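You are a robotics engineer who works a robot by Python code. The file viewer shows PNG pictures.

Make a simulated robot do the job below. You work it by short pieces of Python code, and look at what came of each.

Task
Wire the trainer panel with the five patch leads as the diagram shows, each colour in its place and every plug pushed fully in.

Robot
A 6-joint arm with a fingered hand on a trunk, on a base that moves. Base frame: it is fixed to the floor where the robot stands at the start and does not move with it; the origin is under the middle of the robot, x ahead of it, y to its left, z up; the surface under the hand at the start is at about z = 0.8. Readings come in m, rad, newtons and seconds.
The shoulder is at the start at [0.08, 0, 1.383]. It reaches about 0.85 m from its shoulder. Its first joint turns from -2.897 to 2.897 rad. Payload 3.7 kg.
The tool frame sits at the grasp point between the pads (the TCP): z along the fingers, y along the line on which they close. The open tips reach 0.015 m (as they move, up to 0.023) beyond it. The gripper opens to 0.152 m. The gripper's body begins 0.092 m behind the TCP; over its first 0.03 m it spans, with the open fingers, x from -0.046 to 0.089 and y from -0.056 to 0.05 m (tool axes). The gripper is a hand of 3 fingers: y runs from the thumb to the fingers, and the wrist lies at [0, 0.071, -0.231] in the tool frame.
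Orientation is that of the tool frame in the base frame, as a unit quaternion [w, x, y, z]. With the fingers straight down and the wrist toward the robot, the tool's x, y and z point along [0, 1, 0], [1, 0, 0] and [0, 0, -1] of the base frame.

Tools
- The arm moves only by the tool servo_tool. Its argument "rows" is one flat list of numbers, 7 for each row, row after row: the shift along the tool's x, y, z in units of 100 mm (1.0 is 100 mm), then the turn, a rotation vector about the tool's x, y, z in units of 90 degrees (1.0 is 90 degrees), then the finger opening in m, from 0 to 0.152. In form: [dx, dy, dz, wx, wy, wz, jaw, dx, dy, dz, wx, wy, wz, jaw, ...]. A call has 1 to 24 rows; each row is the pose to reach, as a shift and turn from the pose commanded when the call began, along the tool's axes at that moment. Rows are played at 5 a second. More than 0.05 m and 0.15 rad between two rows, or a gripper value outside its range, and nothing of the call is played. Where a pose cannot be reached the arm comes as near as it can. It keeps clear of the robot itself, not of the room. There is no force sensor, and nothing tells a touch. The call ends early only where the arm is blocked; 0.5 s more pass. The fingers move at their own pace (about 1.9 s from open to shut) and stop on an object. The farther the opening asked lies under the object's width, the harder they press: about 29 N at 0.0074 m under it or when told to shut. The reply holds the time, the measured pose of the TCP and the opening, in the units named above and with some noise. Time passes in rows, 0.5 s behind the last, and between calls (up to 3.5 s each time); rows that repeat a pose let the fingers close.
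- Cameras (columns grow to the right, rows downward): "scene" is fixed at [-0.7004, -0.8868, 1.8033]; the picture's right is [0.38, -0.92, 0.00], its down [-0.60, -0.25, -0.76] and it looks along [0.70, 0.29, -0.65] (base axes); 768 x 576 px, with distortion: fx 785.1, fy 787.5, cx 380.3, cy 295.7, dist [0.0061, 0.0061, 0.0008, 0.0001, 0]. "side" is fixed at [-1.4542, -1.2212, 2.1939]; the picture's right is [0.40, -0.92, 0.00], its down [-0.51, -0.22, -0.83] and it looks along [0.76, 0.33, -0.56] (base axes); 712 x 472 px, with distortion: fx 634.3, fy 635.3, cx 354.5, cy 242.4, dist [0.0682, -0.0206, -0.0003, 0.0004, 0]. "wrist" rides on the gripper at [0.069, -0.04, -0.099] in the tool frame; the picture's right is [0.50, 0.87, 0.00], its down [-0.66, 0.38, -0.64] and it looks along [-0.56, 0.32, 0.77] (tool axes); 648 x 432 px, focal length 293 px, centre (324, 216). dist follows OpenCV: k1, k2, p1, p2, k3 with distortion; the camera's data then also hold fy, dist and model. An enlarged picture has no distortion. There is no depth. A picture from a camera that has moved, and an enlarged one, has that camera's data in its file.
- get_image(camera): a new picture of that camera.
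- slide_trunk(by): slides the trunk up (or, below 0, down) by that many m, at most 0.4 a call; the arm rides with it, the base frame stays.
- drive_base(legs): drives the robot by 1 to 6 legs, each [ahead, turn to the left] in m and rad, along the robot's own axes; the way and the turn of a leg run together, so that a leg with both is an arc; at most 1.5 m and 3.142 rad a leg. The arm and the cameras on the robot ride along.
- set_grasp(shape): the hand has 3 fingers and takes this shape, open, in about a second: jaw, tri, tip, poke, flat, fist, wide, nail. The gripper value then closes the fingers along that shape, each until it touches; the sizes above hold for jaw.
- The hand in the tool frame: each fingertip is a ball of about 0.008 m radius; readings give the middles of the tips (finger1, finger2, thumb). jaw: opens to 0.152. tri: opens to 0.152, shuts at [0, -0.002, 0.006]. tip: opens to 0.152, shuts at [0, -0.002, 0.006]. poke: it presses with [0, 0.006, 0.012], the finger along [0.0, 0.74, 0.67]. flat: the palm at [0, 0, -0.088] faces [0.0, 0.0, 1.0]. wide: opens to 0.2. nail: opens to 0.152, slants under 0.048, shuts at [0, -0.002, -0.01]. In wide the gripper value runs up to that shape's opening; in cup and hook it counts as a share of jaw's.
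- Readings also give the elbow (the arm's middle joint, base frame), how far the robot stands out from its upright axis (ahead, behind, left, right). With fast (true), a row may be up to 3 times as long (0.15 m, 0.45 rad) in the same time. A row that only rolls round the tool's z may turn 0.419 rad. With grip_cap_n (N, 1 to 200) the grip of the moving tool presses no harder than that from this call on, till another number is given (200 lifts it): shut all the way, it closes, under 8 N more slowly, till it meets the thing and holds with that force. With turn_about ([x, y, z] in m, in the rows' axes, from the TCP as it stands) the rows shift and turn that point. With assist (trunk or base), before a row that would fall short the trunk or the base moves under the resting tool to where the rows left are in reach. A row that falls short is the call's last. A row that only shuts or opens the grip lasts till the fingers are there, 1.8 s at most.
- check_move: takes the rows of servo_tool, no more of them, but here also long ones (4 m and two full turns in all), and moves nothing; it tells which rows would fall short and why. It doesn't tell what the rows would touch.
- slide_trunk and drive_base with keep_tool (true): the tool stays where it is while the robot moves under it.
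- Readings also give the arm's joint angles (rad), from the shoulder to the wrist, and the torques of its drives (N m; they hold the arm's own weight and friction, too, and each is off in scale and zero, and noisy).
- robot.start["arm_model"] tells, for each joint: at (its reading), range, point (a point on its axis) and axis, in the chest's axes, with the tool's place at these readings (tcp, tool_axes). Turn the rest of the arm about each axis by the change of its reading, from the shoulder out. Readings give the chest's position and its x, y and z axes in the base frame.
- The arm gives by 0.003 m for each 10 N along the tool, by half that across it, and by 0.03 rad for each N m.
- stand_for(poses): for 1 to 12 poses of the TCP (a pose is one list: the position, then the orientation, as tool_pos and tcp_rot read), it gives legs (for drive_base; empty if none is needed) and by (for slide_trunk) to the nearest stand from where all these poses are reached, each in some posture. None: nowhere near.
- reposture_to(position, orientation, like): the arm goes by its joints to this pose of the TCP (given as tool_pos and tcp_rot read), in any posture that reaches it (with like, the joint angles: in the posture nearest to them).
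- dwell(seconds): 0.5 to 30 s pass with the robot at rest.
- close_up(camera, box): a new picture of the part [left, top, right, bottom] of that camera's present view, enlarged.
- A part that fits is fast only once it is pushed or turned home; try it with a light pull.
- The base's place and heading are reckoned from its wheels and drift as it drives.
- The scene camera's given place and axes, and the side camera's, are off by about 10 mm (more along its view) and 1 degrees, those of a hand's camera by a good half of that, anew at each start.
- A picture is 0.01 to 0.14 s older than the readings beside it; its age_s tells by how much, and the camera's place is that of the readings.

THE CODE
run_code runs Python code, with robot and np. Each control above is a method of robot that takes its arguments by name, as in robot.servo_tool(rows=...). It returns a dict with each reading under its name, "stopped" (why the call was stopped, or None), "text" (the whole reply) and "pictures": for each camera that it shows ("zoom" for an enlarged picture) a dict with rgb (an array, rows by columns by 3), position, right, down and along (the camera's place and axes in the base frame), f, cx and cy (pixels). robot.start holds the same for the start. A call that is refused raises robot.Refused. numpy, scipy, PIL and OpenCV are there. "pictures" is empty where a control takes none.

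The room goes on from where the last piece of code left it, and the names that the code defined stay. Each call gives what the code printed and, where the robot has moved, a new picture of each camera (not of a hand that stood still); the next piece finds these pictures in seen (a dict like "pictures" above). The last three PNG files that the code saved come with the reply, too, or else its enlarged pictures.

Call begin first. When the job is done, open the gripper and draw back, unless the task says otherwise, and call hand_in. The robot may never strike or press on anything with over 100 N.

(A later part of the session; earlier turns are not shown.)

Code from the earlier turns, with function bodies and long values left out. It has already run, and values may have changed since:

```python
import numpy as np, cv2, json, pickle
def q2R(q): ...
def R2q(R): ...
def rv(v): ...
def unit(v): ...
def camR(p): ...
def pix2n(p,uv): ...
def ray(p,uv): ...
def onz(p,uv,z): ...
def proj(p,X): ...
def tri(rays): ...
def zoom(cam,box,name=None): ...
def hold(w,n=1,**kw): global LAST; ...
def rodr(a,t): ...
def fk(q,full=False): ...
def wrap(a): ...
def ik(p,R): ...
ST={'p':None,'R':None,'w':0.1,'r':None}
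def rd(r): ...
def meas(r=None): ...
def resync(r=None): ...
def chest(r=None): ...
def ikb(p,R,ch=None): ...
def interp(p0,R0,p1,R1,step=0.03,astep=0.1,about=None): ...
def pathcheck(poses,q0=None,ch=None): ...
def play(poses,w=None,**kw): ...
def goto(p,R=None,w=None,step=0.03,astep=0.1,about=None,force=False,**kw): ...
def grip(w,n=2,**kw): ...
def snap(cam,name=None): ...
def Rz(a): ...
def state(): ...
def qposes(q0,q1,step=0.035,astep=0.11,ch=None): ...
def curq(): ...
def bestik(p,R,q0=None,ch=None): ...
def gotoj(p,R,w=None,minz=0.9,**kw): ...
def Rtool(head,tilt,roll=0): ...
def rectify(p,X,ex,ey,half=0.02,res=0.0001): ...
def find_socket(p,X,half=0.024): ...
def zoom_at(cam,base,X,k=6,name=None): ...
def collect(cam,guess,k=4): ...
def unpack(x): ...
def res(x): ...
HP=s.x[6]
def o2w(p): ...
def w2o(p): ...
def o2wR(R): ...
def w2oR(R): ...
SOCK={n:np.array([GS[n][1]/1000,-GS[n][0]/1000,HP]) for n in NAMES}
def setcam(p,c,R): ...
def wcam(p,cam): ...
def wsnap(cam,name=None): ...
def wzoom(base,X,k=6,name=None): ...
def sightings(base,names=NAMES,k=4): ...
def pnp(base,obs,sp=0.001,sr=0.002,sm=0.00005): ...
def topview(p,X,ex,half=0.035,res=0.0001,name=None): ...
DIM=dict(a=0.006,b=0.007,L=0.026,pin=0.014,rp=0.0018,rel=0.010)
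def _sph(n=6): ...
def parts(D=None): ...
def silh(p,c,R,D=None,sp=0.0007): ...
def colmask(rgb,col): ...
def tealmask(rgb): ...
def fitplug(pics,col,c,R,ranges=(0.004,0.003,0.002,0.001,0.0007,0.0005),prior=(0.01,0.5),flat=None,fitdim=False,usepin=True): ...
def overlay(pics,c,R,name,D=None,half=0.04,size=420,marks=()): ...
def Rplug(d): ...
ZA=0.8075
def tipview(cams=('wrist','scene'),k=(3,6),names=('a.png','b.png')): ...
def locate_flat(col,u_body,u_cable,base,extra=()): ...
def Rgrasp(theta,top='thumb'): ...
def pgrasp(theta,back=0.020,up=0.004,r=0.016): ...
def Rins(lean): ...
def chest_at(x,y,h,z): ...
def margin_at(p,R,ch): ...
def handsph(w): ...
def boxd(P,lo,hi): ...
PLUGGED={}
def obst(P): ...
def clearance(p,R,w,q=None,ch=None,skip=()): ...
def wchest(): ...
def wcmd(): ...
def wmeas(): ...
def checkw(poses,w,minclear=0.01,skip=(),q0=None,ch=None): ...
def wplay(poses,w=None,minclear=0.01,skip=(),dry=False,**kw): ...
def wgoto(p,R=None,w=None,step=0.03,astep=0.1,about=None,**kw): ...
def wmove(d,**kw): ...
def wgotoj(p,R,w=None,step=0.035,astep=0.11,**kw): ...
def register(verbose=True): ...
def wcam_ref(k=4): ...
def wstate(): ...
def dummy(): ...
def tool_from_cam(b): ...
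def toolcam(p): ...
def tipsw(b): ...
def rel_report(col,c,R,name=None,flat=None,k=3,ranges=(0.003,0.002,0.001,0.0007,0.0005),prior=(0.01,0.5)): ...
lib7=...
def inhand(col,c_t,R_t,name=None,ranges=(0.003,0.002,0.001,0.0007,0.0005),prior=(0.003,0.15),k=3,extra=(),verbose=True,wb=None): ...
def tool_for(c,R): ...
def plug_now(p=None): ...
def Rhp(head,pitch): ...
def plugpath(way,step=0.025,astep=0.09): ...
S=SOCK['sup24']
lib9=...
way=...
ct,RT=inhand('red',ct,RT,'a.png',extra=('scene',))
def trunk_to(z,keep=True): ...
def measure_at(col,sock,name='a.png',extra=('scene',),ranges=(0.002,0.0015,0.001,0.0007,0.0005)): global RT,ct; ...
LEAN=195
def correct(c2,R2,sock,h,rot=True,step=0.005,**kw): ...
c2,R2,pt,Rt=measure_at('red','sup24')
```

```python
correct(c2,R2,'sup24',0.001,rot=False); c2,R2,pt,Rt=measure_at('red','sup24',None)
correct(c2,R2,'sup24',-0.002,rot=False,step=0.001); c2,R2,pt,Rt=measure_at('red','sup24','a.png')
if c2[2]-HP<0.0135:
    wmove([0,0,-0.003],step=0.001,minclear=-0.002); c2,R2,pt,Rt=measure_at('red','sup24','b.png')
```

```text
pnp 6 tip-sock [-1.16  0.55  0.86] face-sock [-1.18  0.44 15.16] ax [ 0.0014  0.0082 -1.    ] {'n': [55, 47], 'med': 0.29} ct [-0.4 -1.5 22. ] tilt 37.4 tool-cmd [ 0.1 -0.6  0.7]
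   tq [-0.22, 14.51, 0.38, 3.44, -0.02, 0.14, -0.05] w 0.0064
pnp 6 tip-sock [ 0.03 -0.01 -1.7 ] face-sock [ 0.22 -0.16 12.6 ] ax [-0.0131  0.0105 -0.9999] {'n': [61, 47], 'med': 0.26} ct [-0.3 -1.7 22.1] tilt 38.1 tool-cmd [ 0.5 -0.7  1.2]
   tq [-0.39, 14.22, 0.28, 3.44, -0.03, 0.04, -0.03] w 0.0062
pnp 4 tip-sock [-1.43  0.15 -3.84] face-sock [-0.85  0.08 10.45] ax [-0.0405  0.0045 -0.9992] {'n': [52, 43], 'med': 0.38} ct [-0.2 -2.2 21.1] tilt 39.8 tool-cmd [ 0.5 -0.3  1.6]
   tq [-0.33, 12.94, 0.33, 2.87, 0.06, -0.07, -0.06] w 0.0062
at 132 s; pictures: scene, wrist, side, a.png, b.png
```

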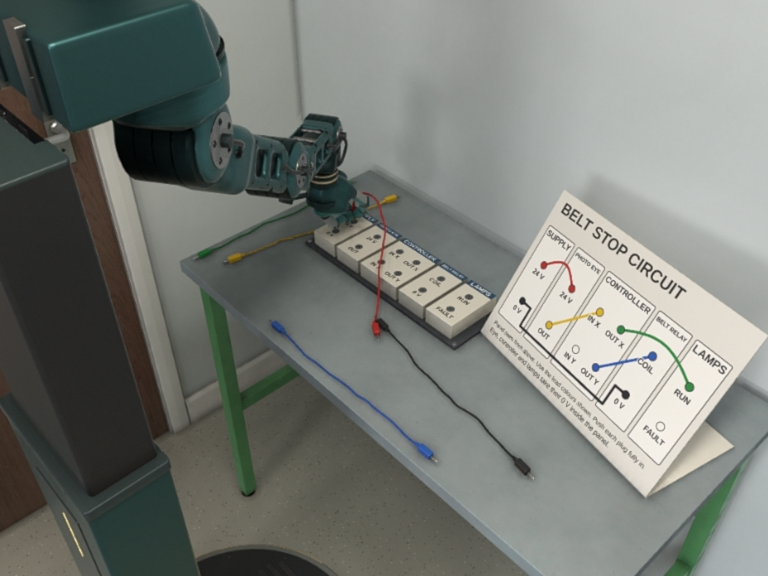

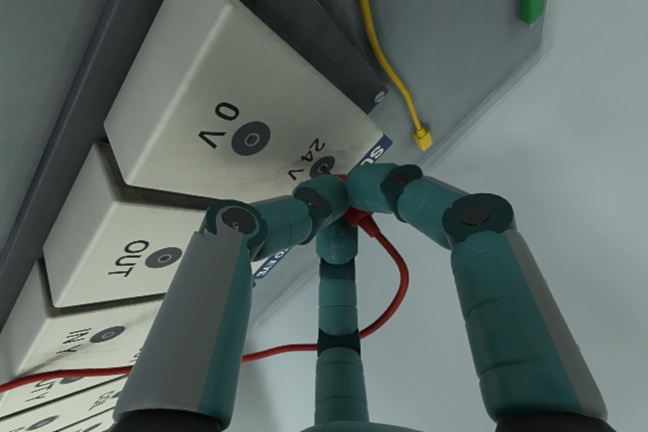

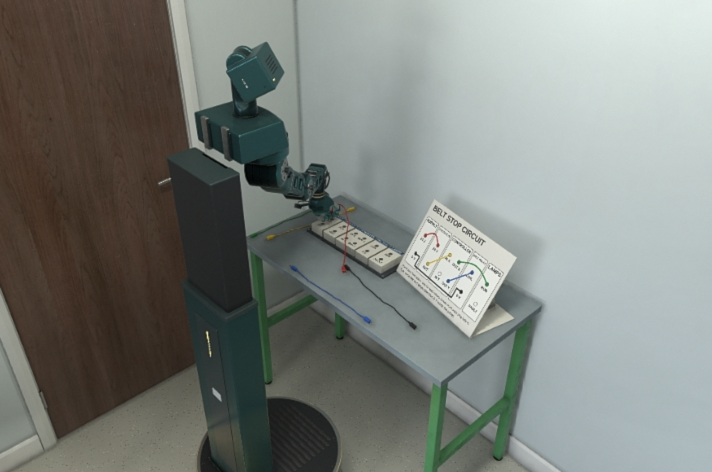

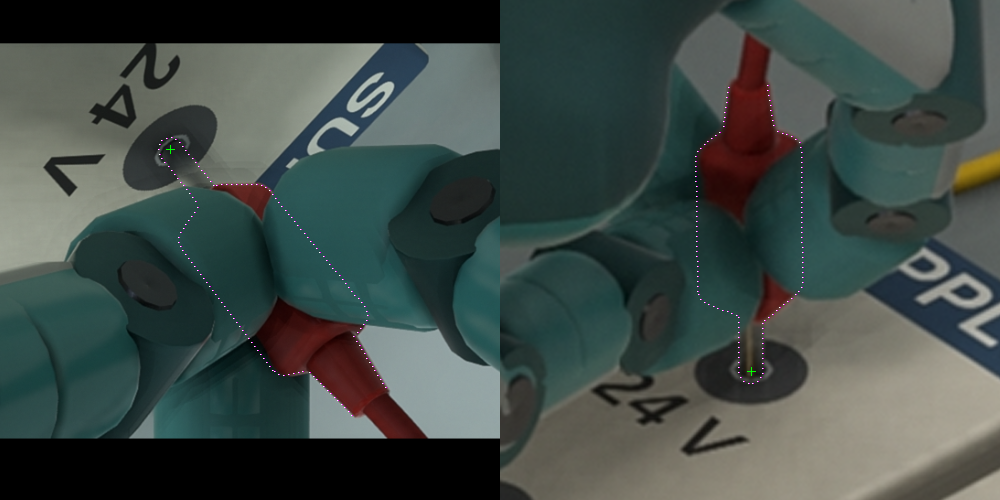

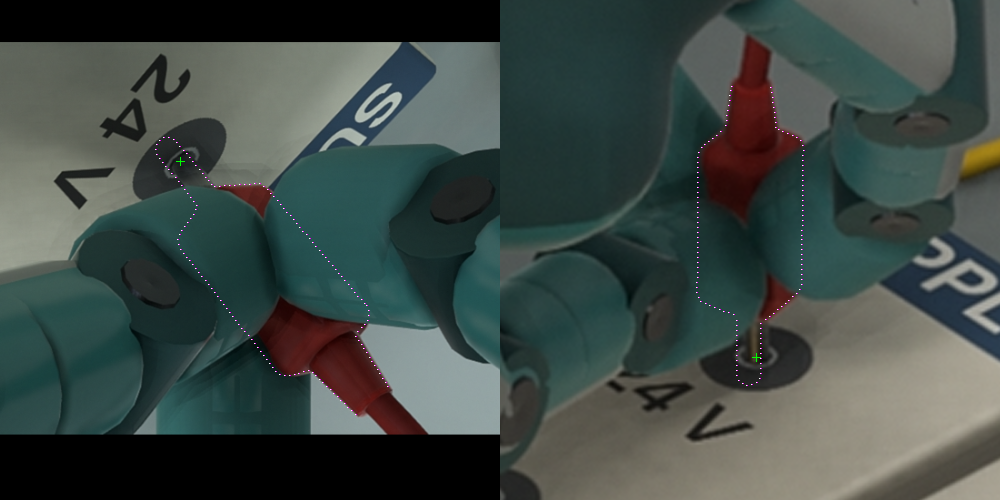

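```python
lib7=lib7.replace("                if k==1 and (not usepin or rg>0.0021): continue","                if k==1 and (not usepin or rg>0.0021): continue\n                if k==1 and R[2,0]<-0.9 and (c+R@X)[2]<HP+0.002: continue"); exec(lib7); open('lib7.py','w').write(lib7)
c2,R2,pt,Rt=measure_at('red','sup24',None)
for i in range(2):
    wmove([0,0,-0.003],step=0.001,minclear=-0.002); c2,R2,pt,Rt=measure_at('red','sup24','ab'[i]+'.png')
```

```text
pnp 4 tip-sock [-0.63  0.04 -3.79] face-sock [-0.3   0.01 10.51] ax [-0.0232  0.0024 -0.9997] {'n': [41, 31], 'med': 0.25} ct [-0.4 -1.8 21.4] tilt 38.9 tool-cmd [ 0.5 -0.3  1.6]
   tq [-0.33, 12.94, 0.33, 2.87, 0.06, -0.07, -0.06] w 0.0062
pnp 2 tip-sock [ 0.07  0.03 -7.05] face-sock [0.52 0.01 7.24] ax [-0.0309  0.001  -0.9995] {'n': [42, 29], 'med': 0.21} ct [-0.4 -1.9 21.6] tilt 39.3 tool-cmd [ 1.2 -0.3  1.5]
   tq [-0.3, 13.7, 0.21, 2.39, 0.12, 0.01, -0.03] w 0.0062
pnp 2 tip-sock [ 0.34 -0.01 -7.51] face-sock [0.54 0.05 6.79] ax [-0.0139 -0.0046 -0.9999] {'n': [39, 27], 'med': 0.21} ct [-0.8 -1.5 21.9] tilt 38.7 tool-cmd [ 0.7 -0.   4. ]
   tq [0.03, 12.54, 0.2, 2.09, 0.06, -0.08, -0.03] w 0.0063
at 134 s; pictures: scene, wrist, side, a.png, b.png
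```

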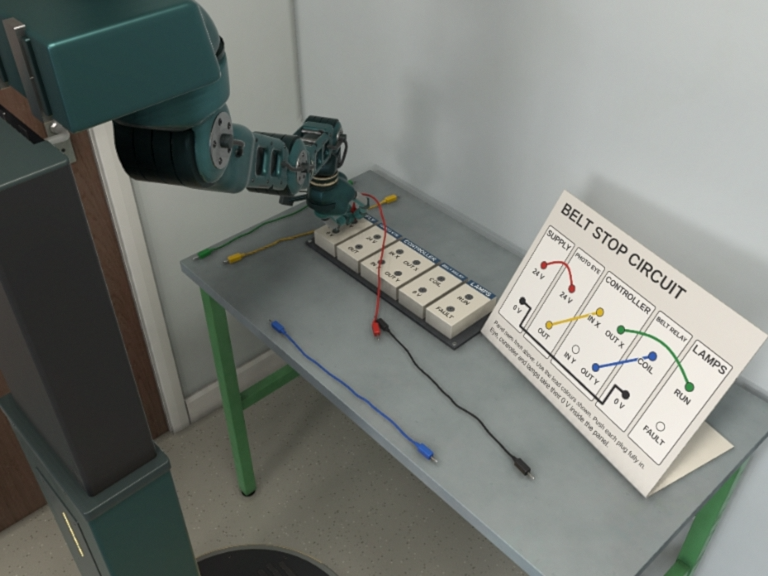

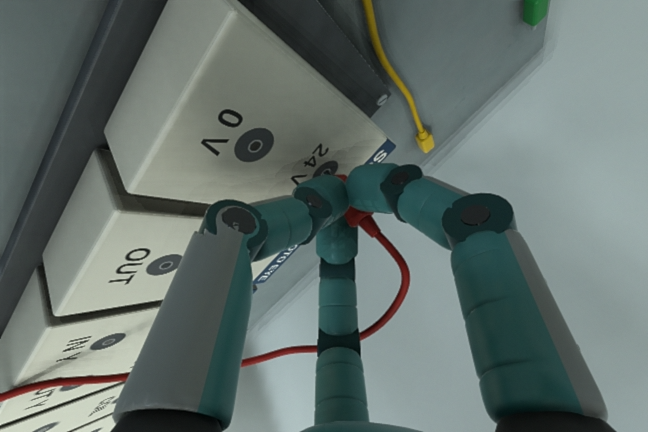

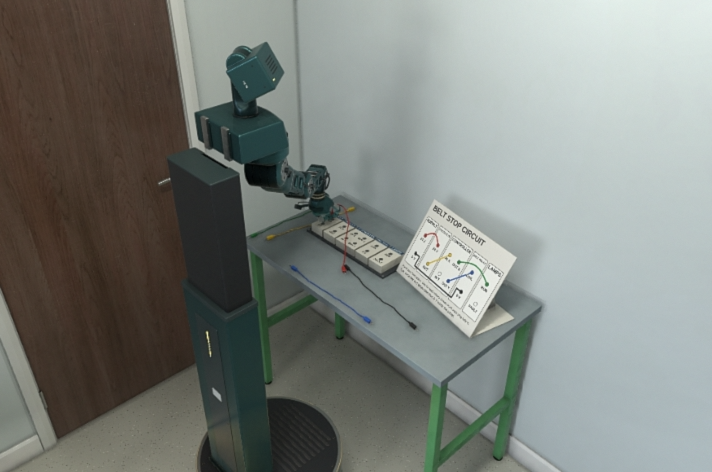

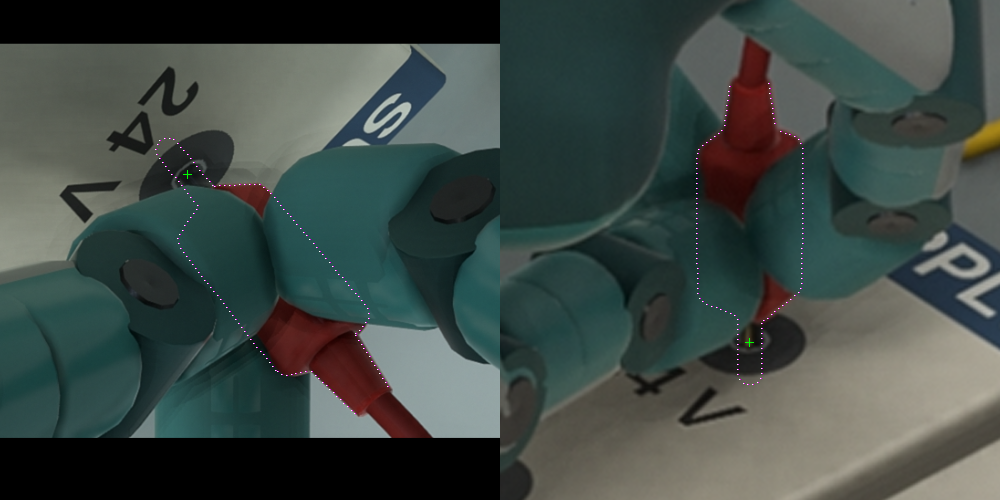

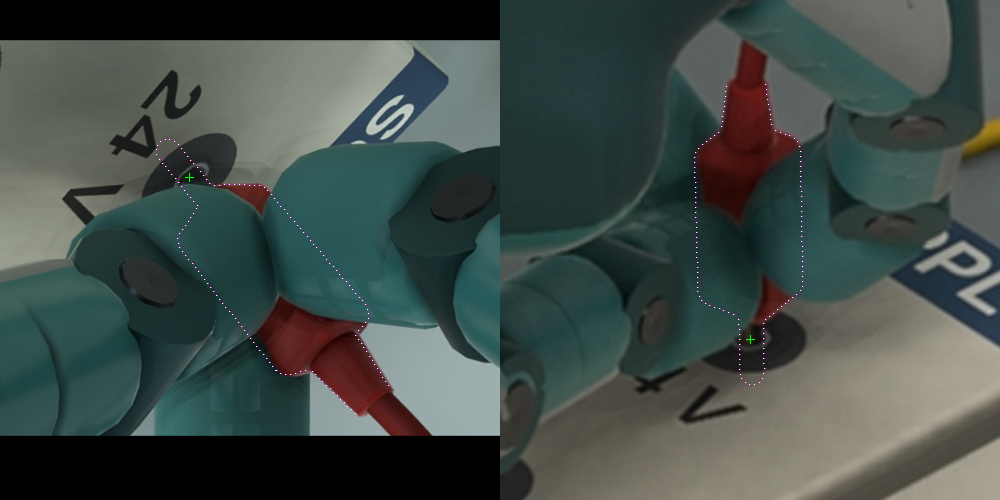

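```python
grip(0.0,3,grip_cap_n=15)
for i in range(3):
    wmove([0,0,-0.002],step=0.001,minclear=-0.01); c2,R2,pt,Rt=measure_at('red','sup24','abc'[i]+'.png' if i>0 else None)
    if c2[2]-HP<0.0008: break
```

```text
pnp 2 tip-sock [-0.02 -0.05 -8.29] face-sock [-0.11  0.    6.01] ax [ 0.0063 -0.0038 -1.    ] {'n': [39, 25], 'med': 0.19} ct [-0.7 -1.1 21. ] tilt 37.5 tool-cmd [ 0.2 -0.1  4.3]
   tq [0.15, 11.7, 0.68, 2.05, 0.12, -0.25, -0.05] w 0.0067
pnp 2 tip-sock [ 0.19 -0.08 -9.01] face-sock [0.24 0.06 5.29] ax [-0.004  -0.0098 -0.9999] {'n': [38, 30], 'med': 0.23} ct [-0.9 -1.2 20.8] tilt 38.3 tool-cmd [0.7 0.1 5.5]
   tq [0.03, 10.68, 0.39, 1.69, 0.08, -0.2, -0.01] w 0.0068
pnp 2 tip-sock [ 0.05 -0.12 -9.8 ] face-sock [0.25 0.11 4.5 ] ax [-0.0142 -0.0163 -0.9998] {'n': [37, 31], 'med': 0.21} ct [-0.8 -1.4 20.2] tilt 39.1 tool-cmd [1.1 0.3 6.3]
   tq [-0.12, 10.46, 0.08, 0.7, 0.15, -0.19, -0.03] w 0.007
at 138 s; pictures: scene, wrist, side, b.png, c.png
```

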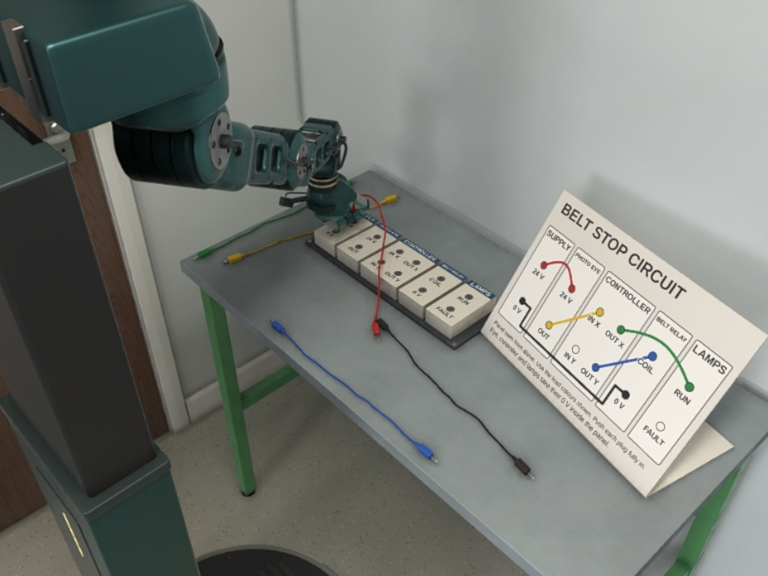

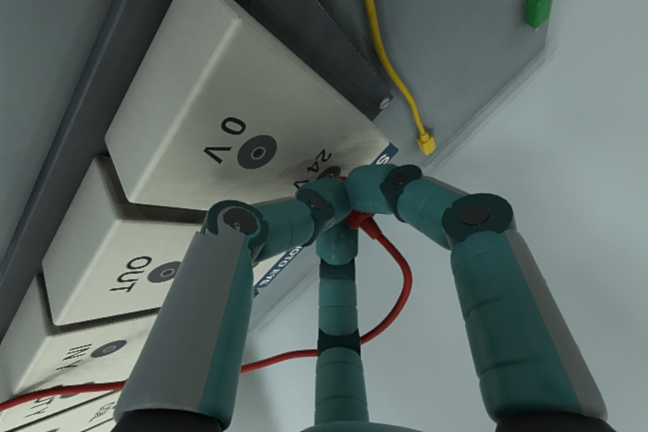

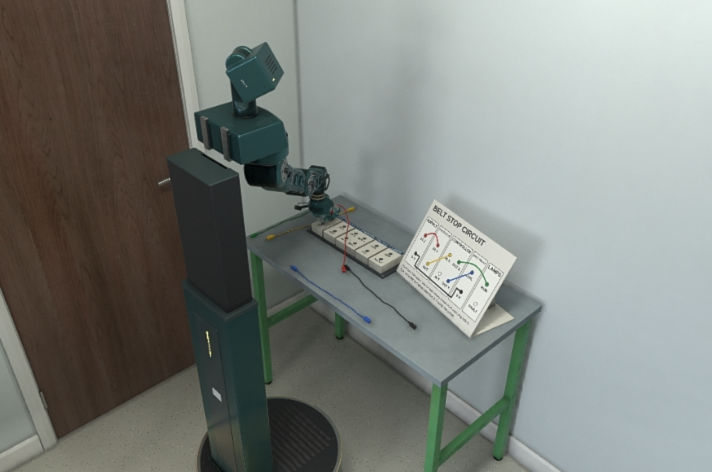

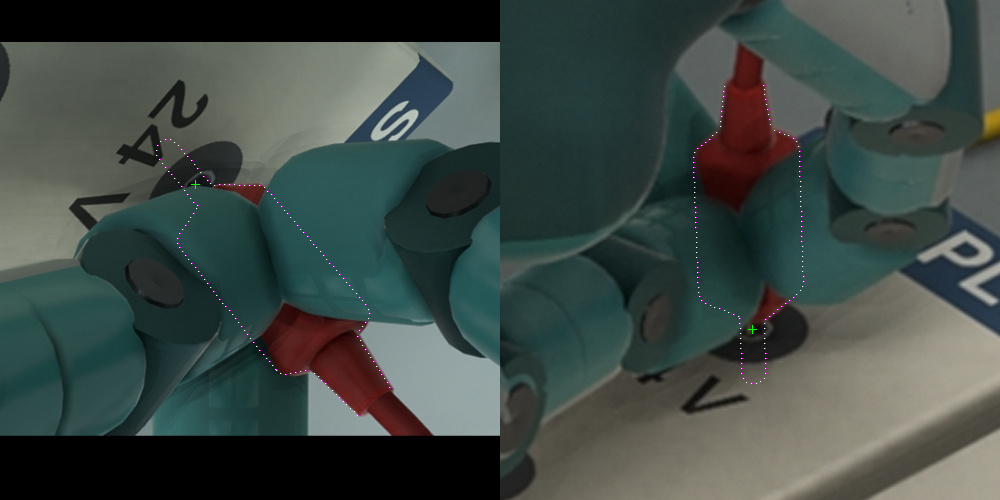

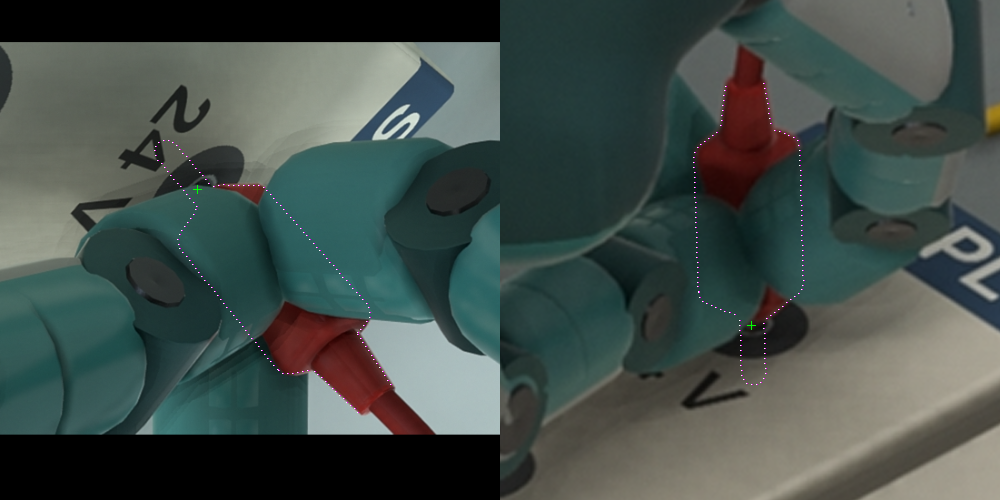

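```python
grip(0.0,2,grip_cap_n=22)
for i in range(3):
    wmove([0,0,-0.002],step=0.001,minclear=-0.02); c2,R2,pt,Rt=measure_at('red','sup24','a.png')
    if c2[2]-HP<0.0006: break
print(ST['r']['fingertips'])
```

```text
Traceback (most recent call last):
  File "code35", line 4, in <module>
    wmove([0,0,-0.002],step=0.001,minclear=-0.02); c2,R2,pt,Rt=measure_at('red','sup24','a.png')
    ~~~~~^^^^^^^^^^^^^^^^^^^^^^^^^^^^^^^^^^^^^^^^
RuntimeError: path {'ok': False, 'why': 'reach', 'p': array([ 0.038 , -0.0026,  0.858 ])}
at 139 s; pictures: scene, wrist, side
```

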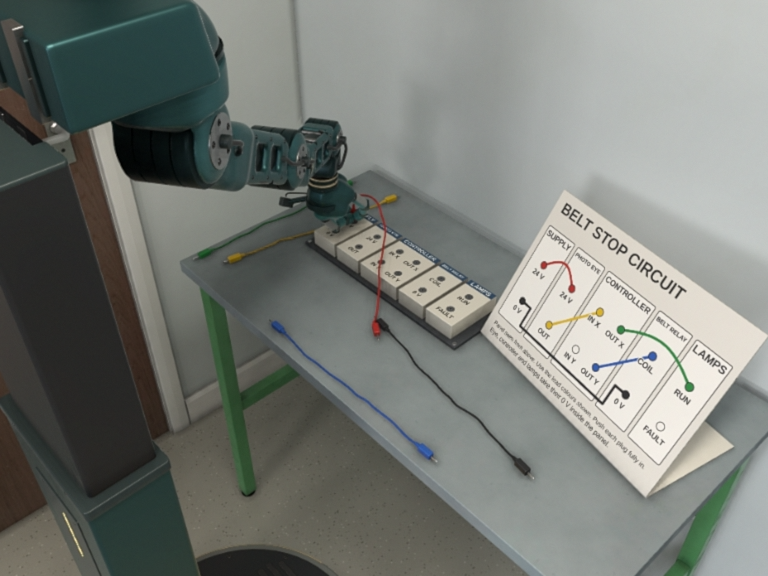

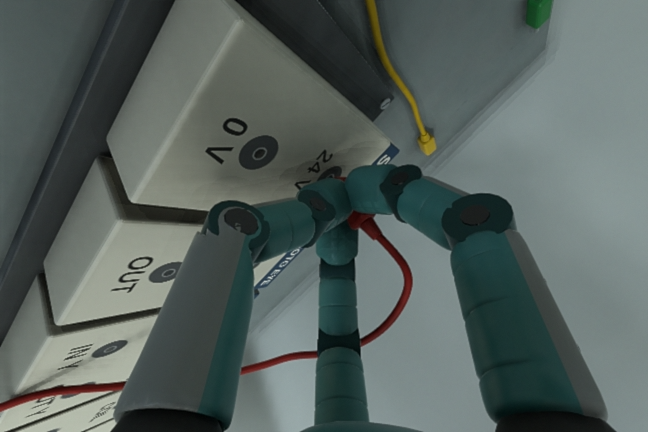

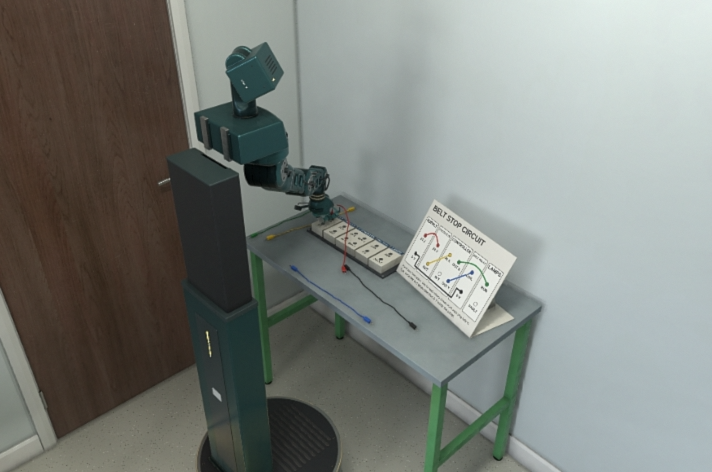

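```python
pc,Rc=ST['p'].copy(),ST['R'].copy()
trunk_to(1.345); print((ST['p']-pc)*1000); wstate()
c2,R2,pt,Rt=measure_at('red','sup24','a.png')
```

```text
[0.2541 0.6695 5.3236]
t 140.5 p [ 0.0379 -0.0018  0.864 ] w 0.0066 tips [[0.0101, 0.006, 0.0035], [-0.0122, 0.0071, 0.0043], [-0.0001, -0.0014, 0.0032]] q [-0.597, 0.791, 0.0, 0.749, 0.03, -1.567, 0.351] chest z 1.3463
pnp 2 tip-sock [-0.03 -0.17 -9.96] face-sock [-0.07 -0.08  4.34] ax [ 0.0025 -0.0069 -1.    ] {'n': [40, 29], 'med': 0.24} ct [-0.8 -0.8 20.3] tilt 37.9 tool-cmd [ 0.4 -0.8  0.6]
   tq [0.48, 10.48, -0.19, 0.94, -0.06, 0.05, 0.0] w 0.0066
at 141 s; pictures: scene, wrist, side, a.png
```

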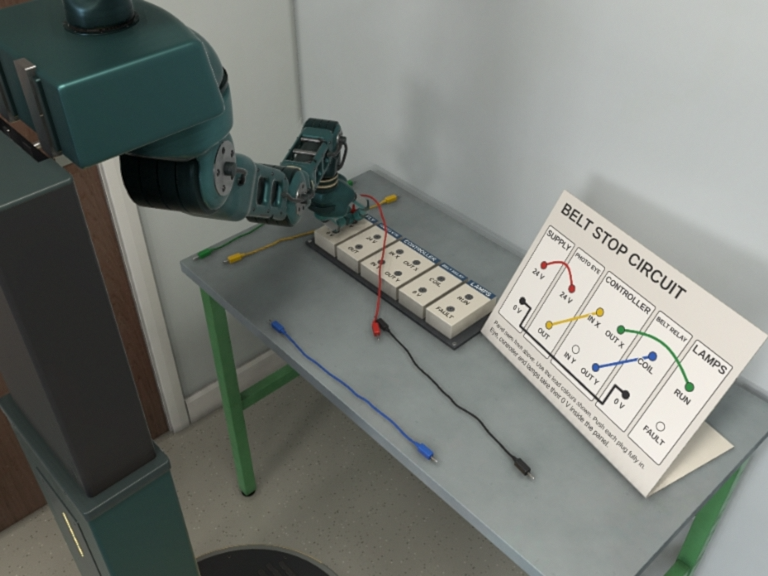

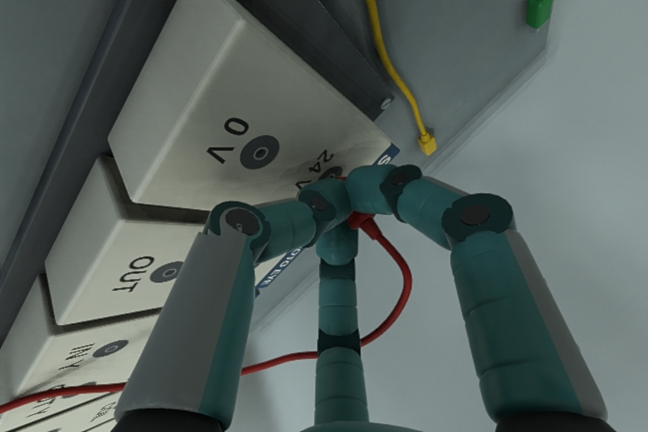

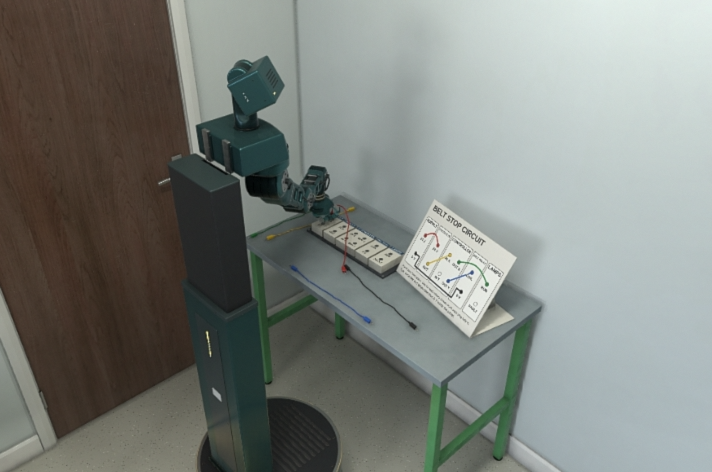

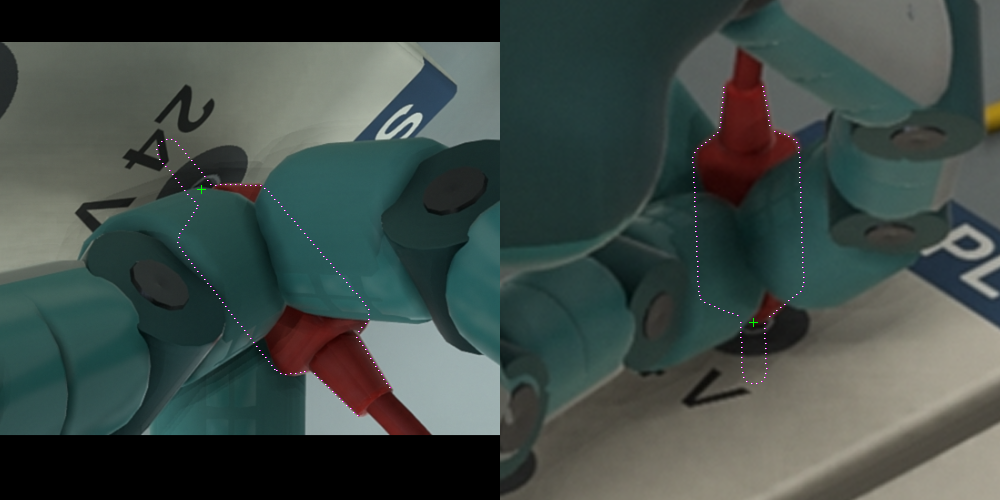

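```python
ST['p'],ST['R']=pc,Rc
def trunk_to(z,keep=True):
    d=z-ST['r']['chest position'][2]
    if abs(d)<0.005: return
    r=rd(robot.slide_trunk(by=float(d),keep_tool=keep))
    if r['stopped'] or not keep or np.linalg.norm(meas()[0]-ST['p'])>0.012: print(r['stopped'],'resync'); resync()
for i in range(3):
    wmove([0,0,-0.002],step=0.001,minclear=-0.02); c2,R2,pt,Rt=measure_at('red','sup24','a.png')
    if c2[2]-HP<0.0006: break
print(ST['r']['fingertips'])
```

```text
pnp 2 tip-sock [  0.09  -0.11 -10.  ] face-sock [ 0.03 -0.01  4.3 ] ax [ 0.0038 -0.007  -1.    ] {'n': [39, 28], 'med': 0.22} ct [-0.8 -0.7 20.3] tilt 37.9 tool-cmd [ 0.4 -0.   7.8]
   tq [-0.01, 9.45, 0.48, 0.87, 0.06, -0.05, -0.02] w 0.0068
pnp 2 tip-sock [  0.4    0.13 -13.84] face-sock [0.17 0.09 0.46] ax [ 0.0163  0.0029 -0.9999] {'n': [38, 26], 'med': 0.22} ct [-0.8 -0.5 20.7] tilt 37.1 tool-cmd [ 0.1 -0.1  6.1]
   tq [0.2, 10.34, -0.13, 0.84, 0.04, -0.17, -0.02] w 0.0068
[[0.0101, 0.006, 0.0035], [-0.0122, 0.0071, 0.0043], [-0.0001, -0.0014, 0.0032]]
at 143 s; pictures: scene, wrist, side, a.png
```

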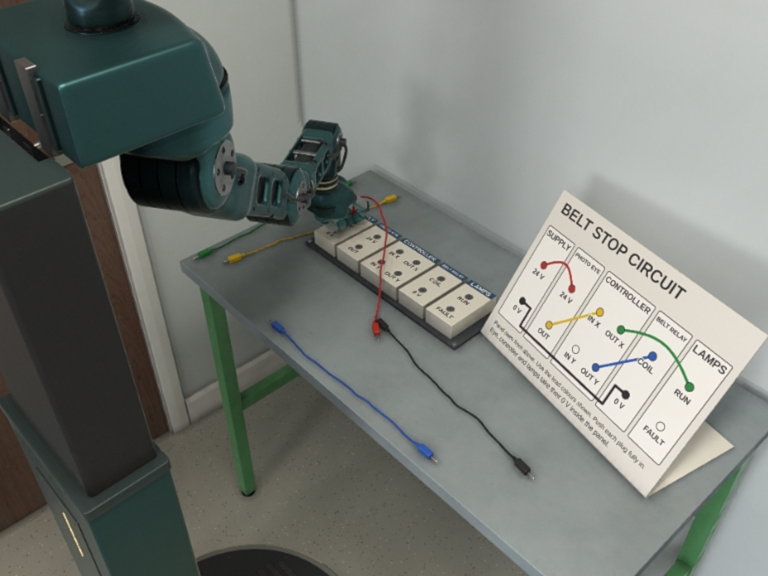

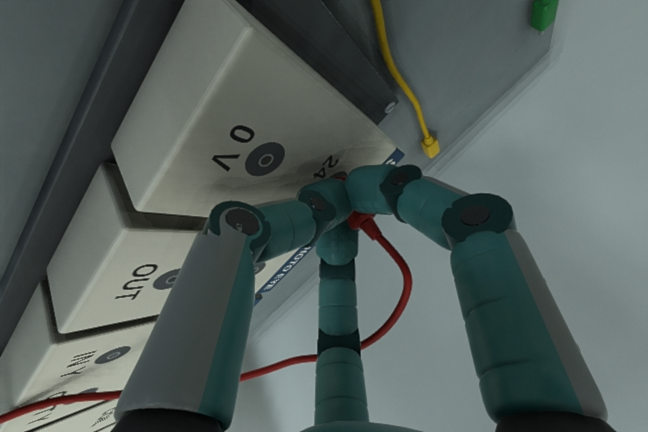

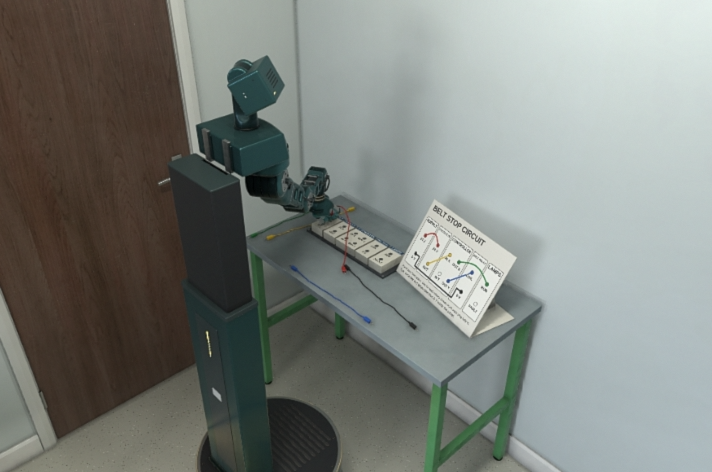

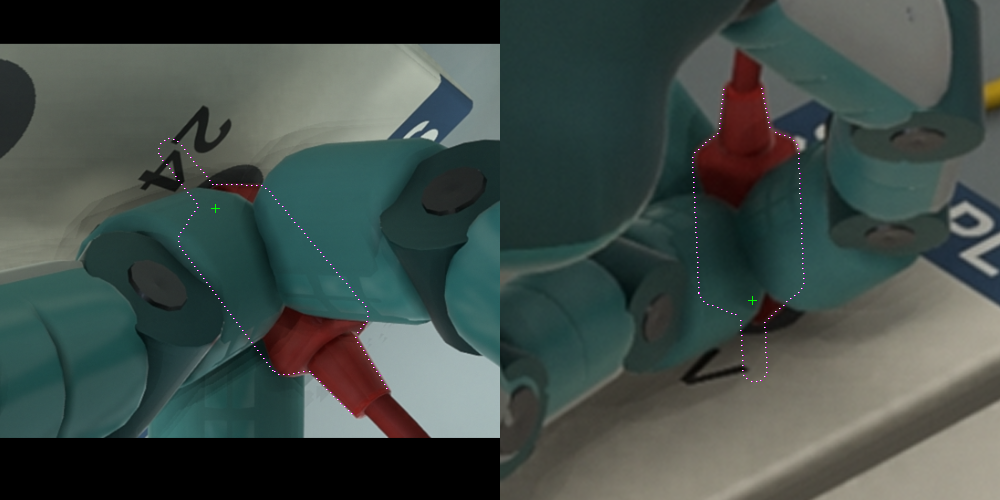

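```python
for i in range(2):
    wmove([0,0,-0.002],step=0.001,minclear=-0.02); c2,R2,pt,Rt=measure_at('red','sup24','a.png')
```

```text
pnp 2 tip-sock [  0.35   0.19 -13.85] face-sock [0.19 0.15 0.45] ax [ 0.0116  0.0032 -0.9999] {'n': [41, 29], 'med': 0.22} ct [-0.7 -0.4 20.5] tilt 37.4 tool-cmd [ 0.1 -0.1  7.9]
   tq [0.28, 8.78, 0.29, 0.44, 0.04, -0.23, -0.03] w 0.007
pnp 2 tip-sock [  0.58   0.16 -13.95] face-sock [0.33 0.12 0.35] ax [ 0.0171  0.0026 -0.9999] {'n': [39, 29], 'med': 0.16} ct [-0.6 -0.3 20.2] tilt 37.3 tool-cmd [ 0.4 -0.2  9.5]
   tq [-0.04, 7.83, 0.18, -0.03, 0.23, -0.14, -0.11] w 0.007
at 145 s; pictures: scene, wrist, side, a.png
```

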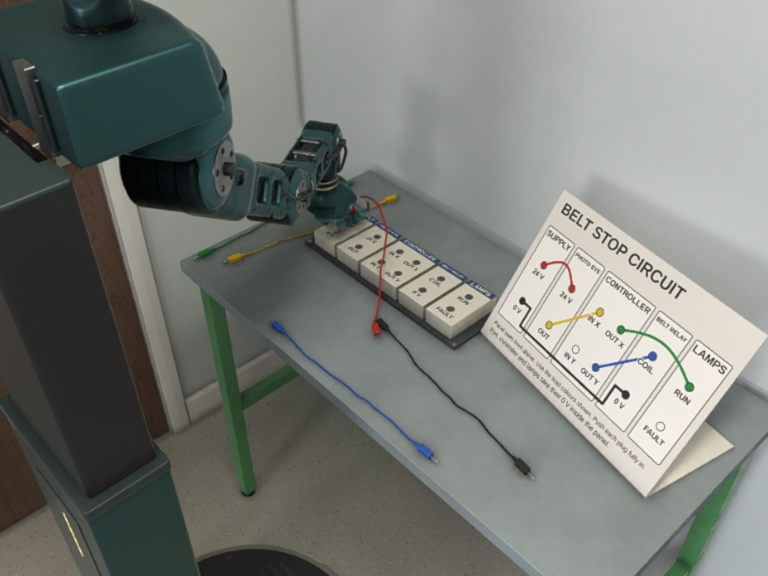

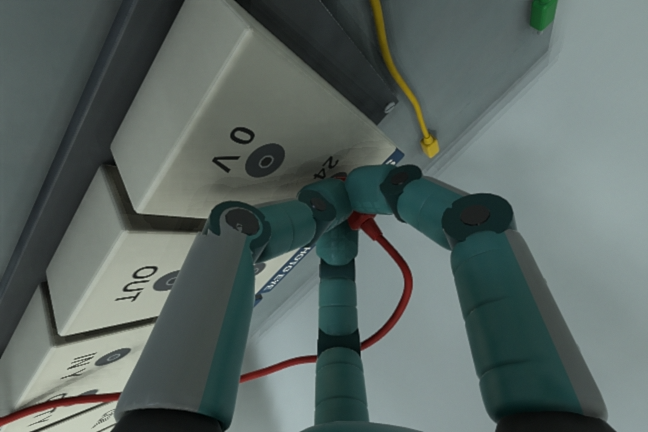

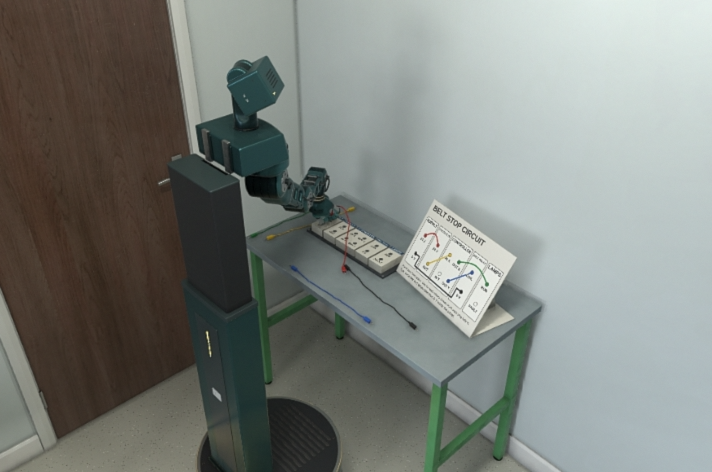

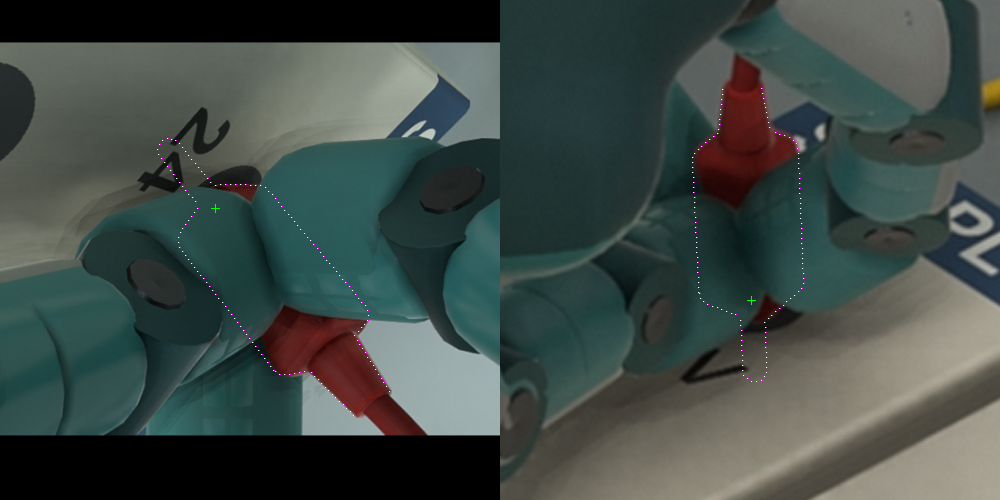

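```python
def release(defl):
    wmove([0,0,max(0,defl-0.002)],step=0.003,minclear=-0.03)
    grip(0.0,2,grip_cap_n=3)
    p0,R0=wcmd(); zt=R0[:,2]; hb=-unit([zt[0],zt[1],0]); up=np.array([0,0,1.])
    seq=[(0.010,0.003,0),(0.018,0.007,0),(0.024,0.011,0.0),(0.028,0.015,0.003),(0.03,0.02,0.012),(0.03,0.027,0.024),(0.03,0.036,0.038),(0.03,0.046,0.05)]
    wplay([(p0+up*a+hb*b,R0) for w,a,b in seq],[s[0] for s in seq],minclear=-0.03)
def seat(col,sock,head,name='a.png',extra=('scene',)):
    wb=wcam_ref(); S=SOCK[sock]; pics=[z for z in [wzoom(wb,S+[0,0,0.012],5)]+[wzoom(wsnap(e),S+[0,0,0.012],6) for e in extra] if z is not None]
    c2,R2,info=fitplug(pics,col,S,Rhp(head,90),ranges=(0.002,0.0015,0.001,0.0007,0.0005),prior=(0.003,0.3),usepin=False)
    print('seat',sock,np.round((c2-S)*1000,2),R2[:,0],info,'pnp',wb.get('pnp',[0,0,0])[2])
    if name: overlay(pics,c2,R2,name,size=500,half=0.03)
    return c2,R2
release(0.009); PLUGGED['sup24']='red'; wstate()
seat('red','sup24',LEAN)
```

```text
t 149.1 p [-0.0103 -0.0155  0.9033] w 0.0294 tips [[0.02, 0.0117, 0.006], [-0.0198, 0.0112, 0.006], [0.0006, -0.0237, 0.005]] q [-0.63, 0.597, 0.0, 1.279, 0.033, -1.908, 0.396] chest z 1.3457
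seat sup24 [-0.09  0.05  0.41] [ 0.0057 -0.0048 -1.    ] {'n': [84, 63], 'med': 0.29} pnp 3
at 149 s; pictures: scene, wrist, side, a.png
```

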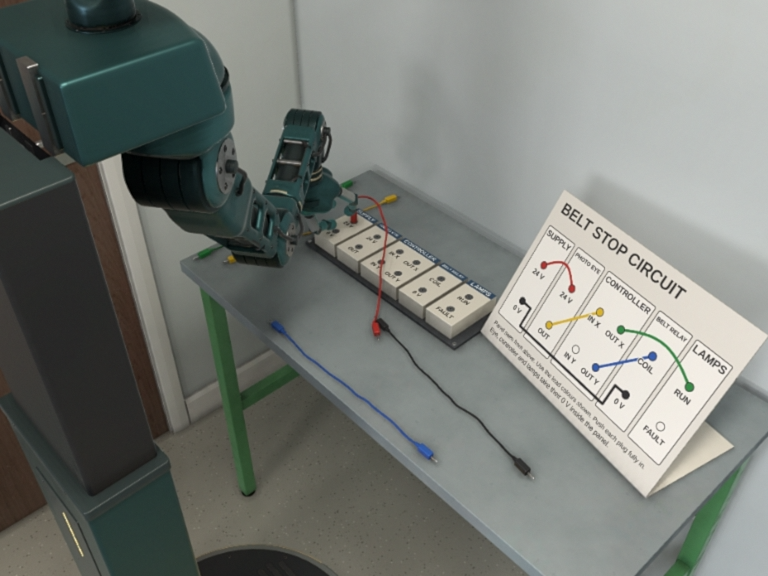

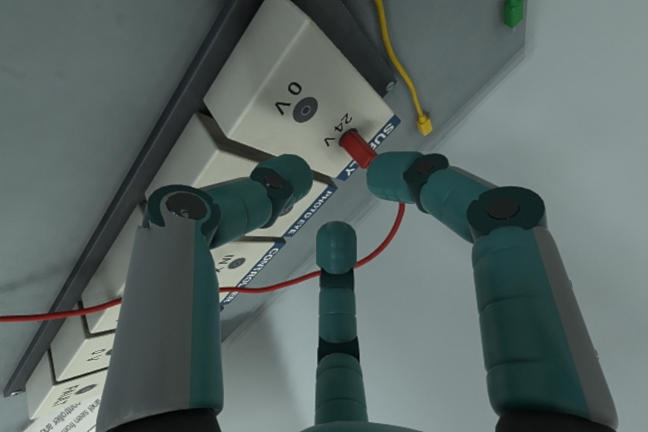

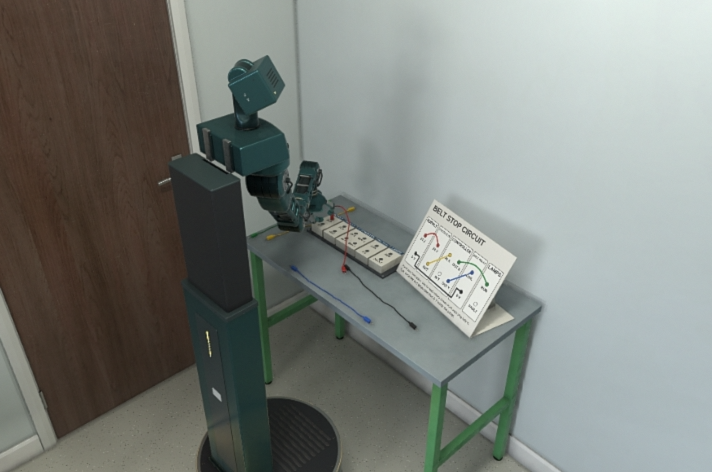

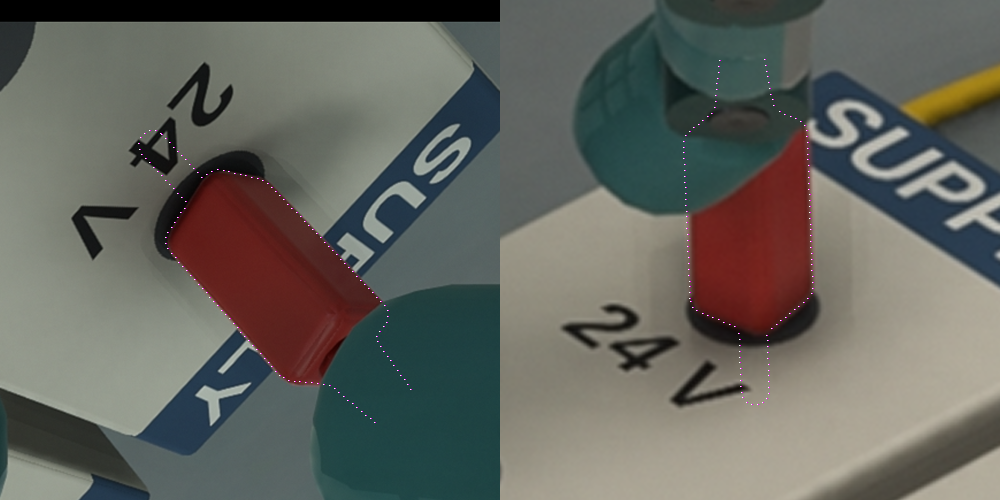

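```python
trunk_to(1.45); wmove([-0.06,0,0.03])
sb=wsnap('scene'); X=onz(sb,(377,327),ZA); z=wzoom(sb,X,6,'a.png'); print(X)
z2=wzoom(sb,[0,-0.1,0.88],3,'b.png')
```

```text
[-0.1065 -0.2461  0.8075]
at 152 s; pictures: scene, wrist, side, a.png, b.png
```

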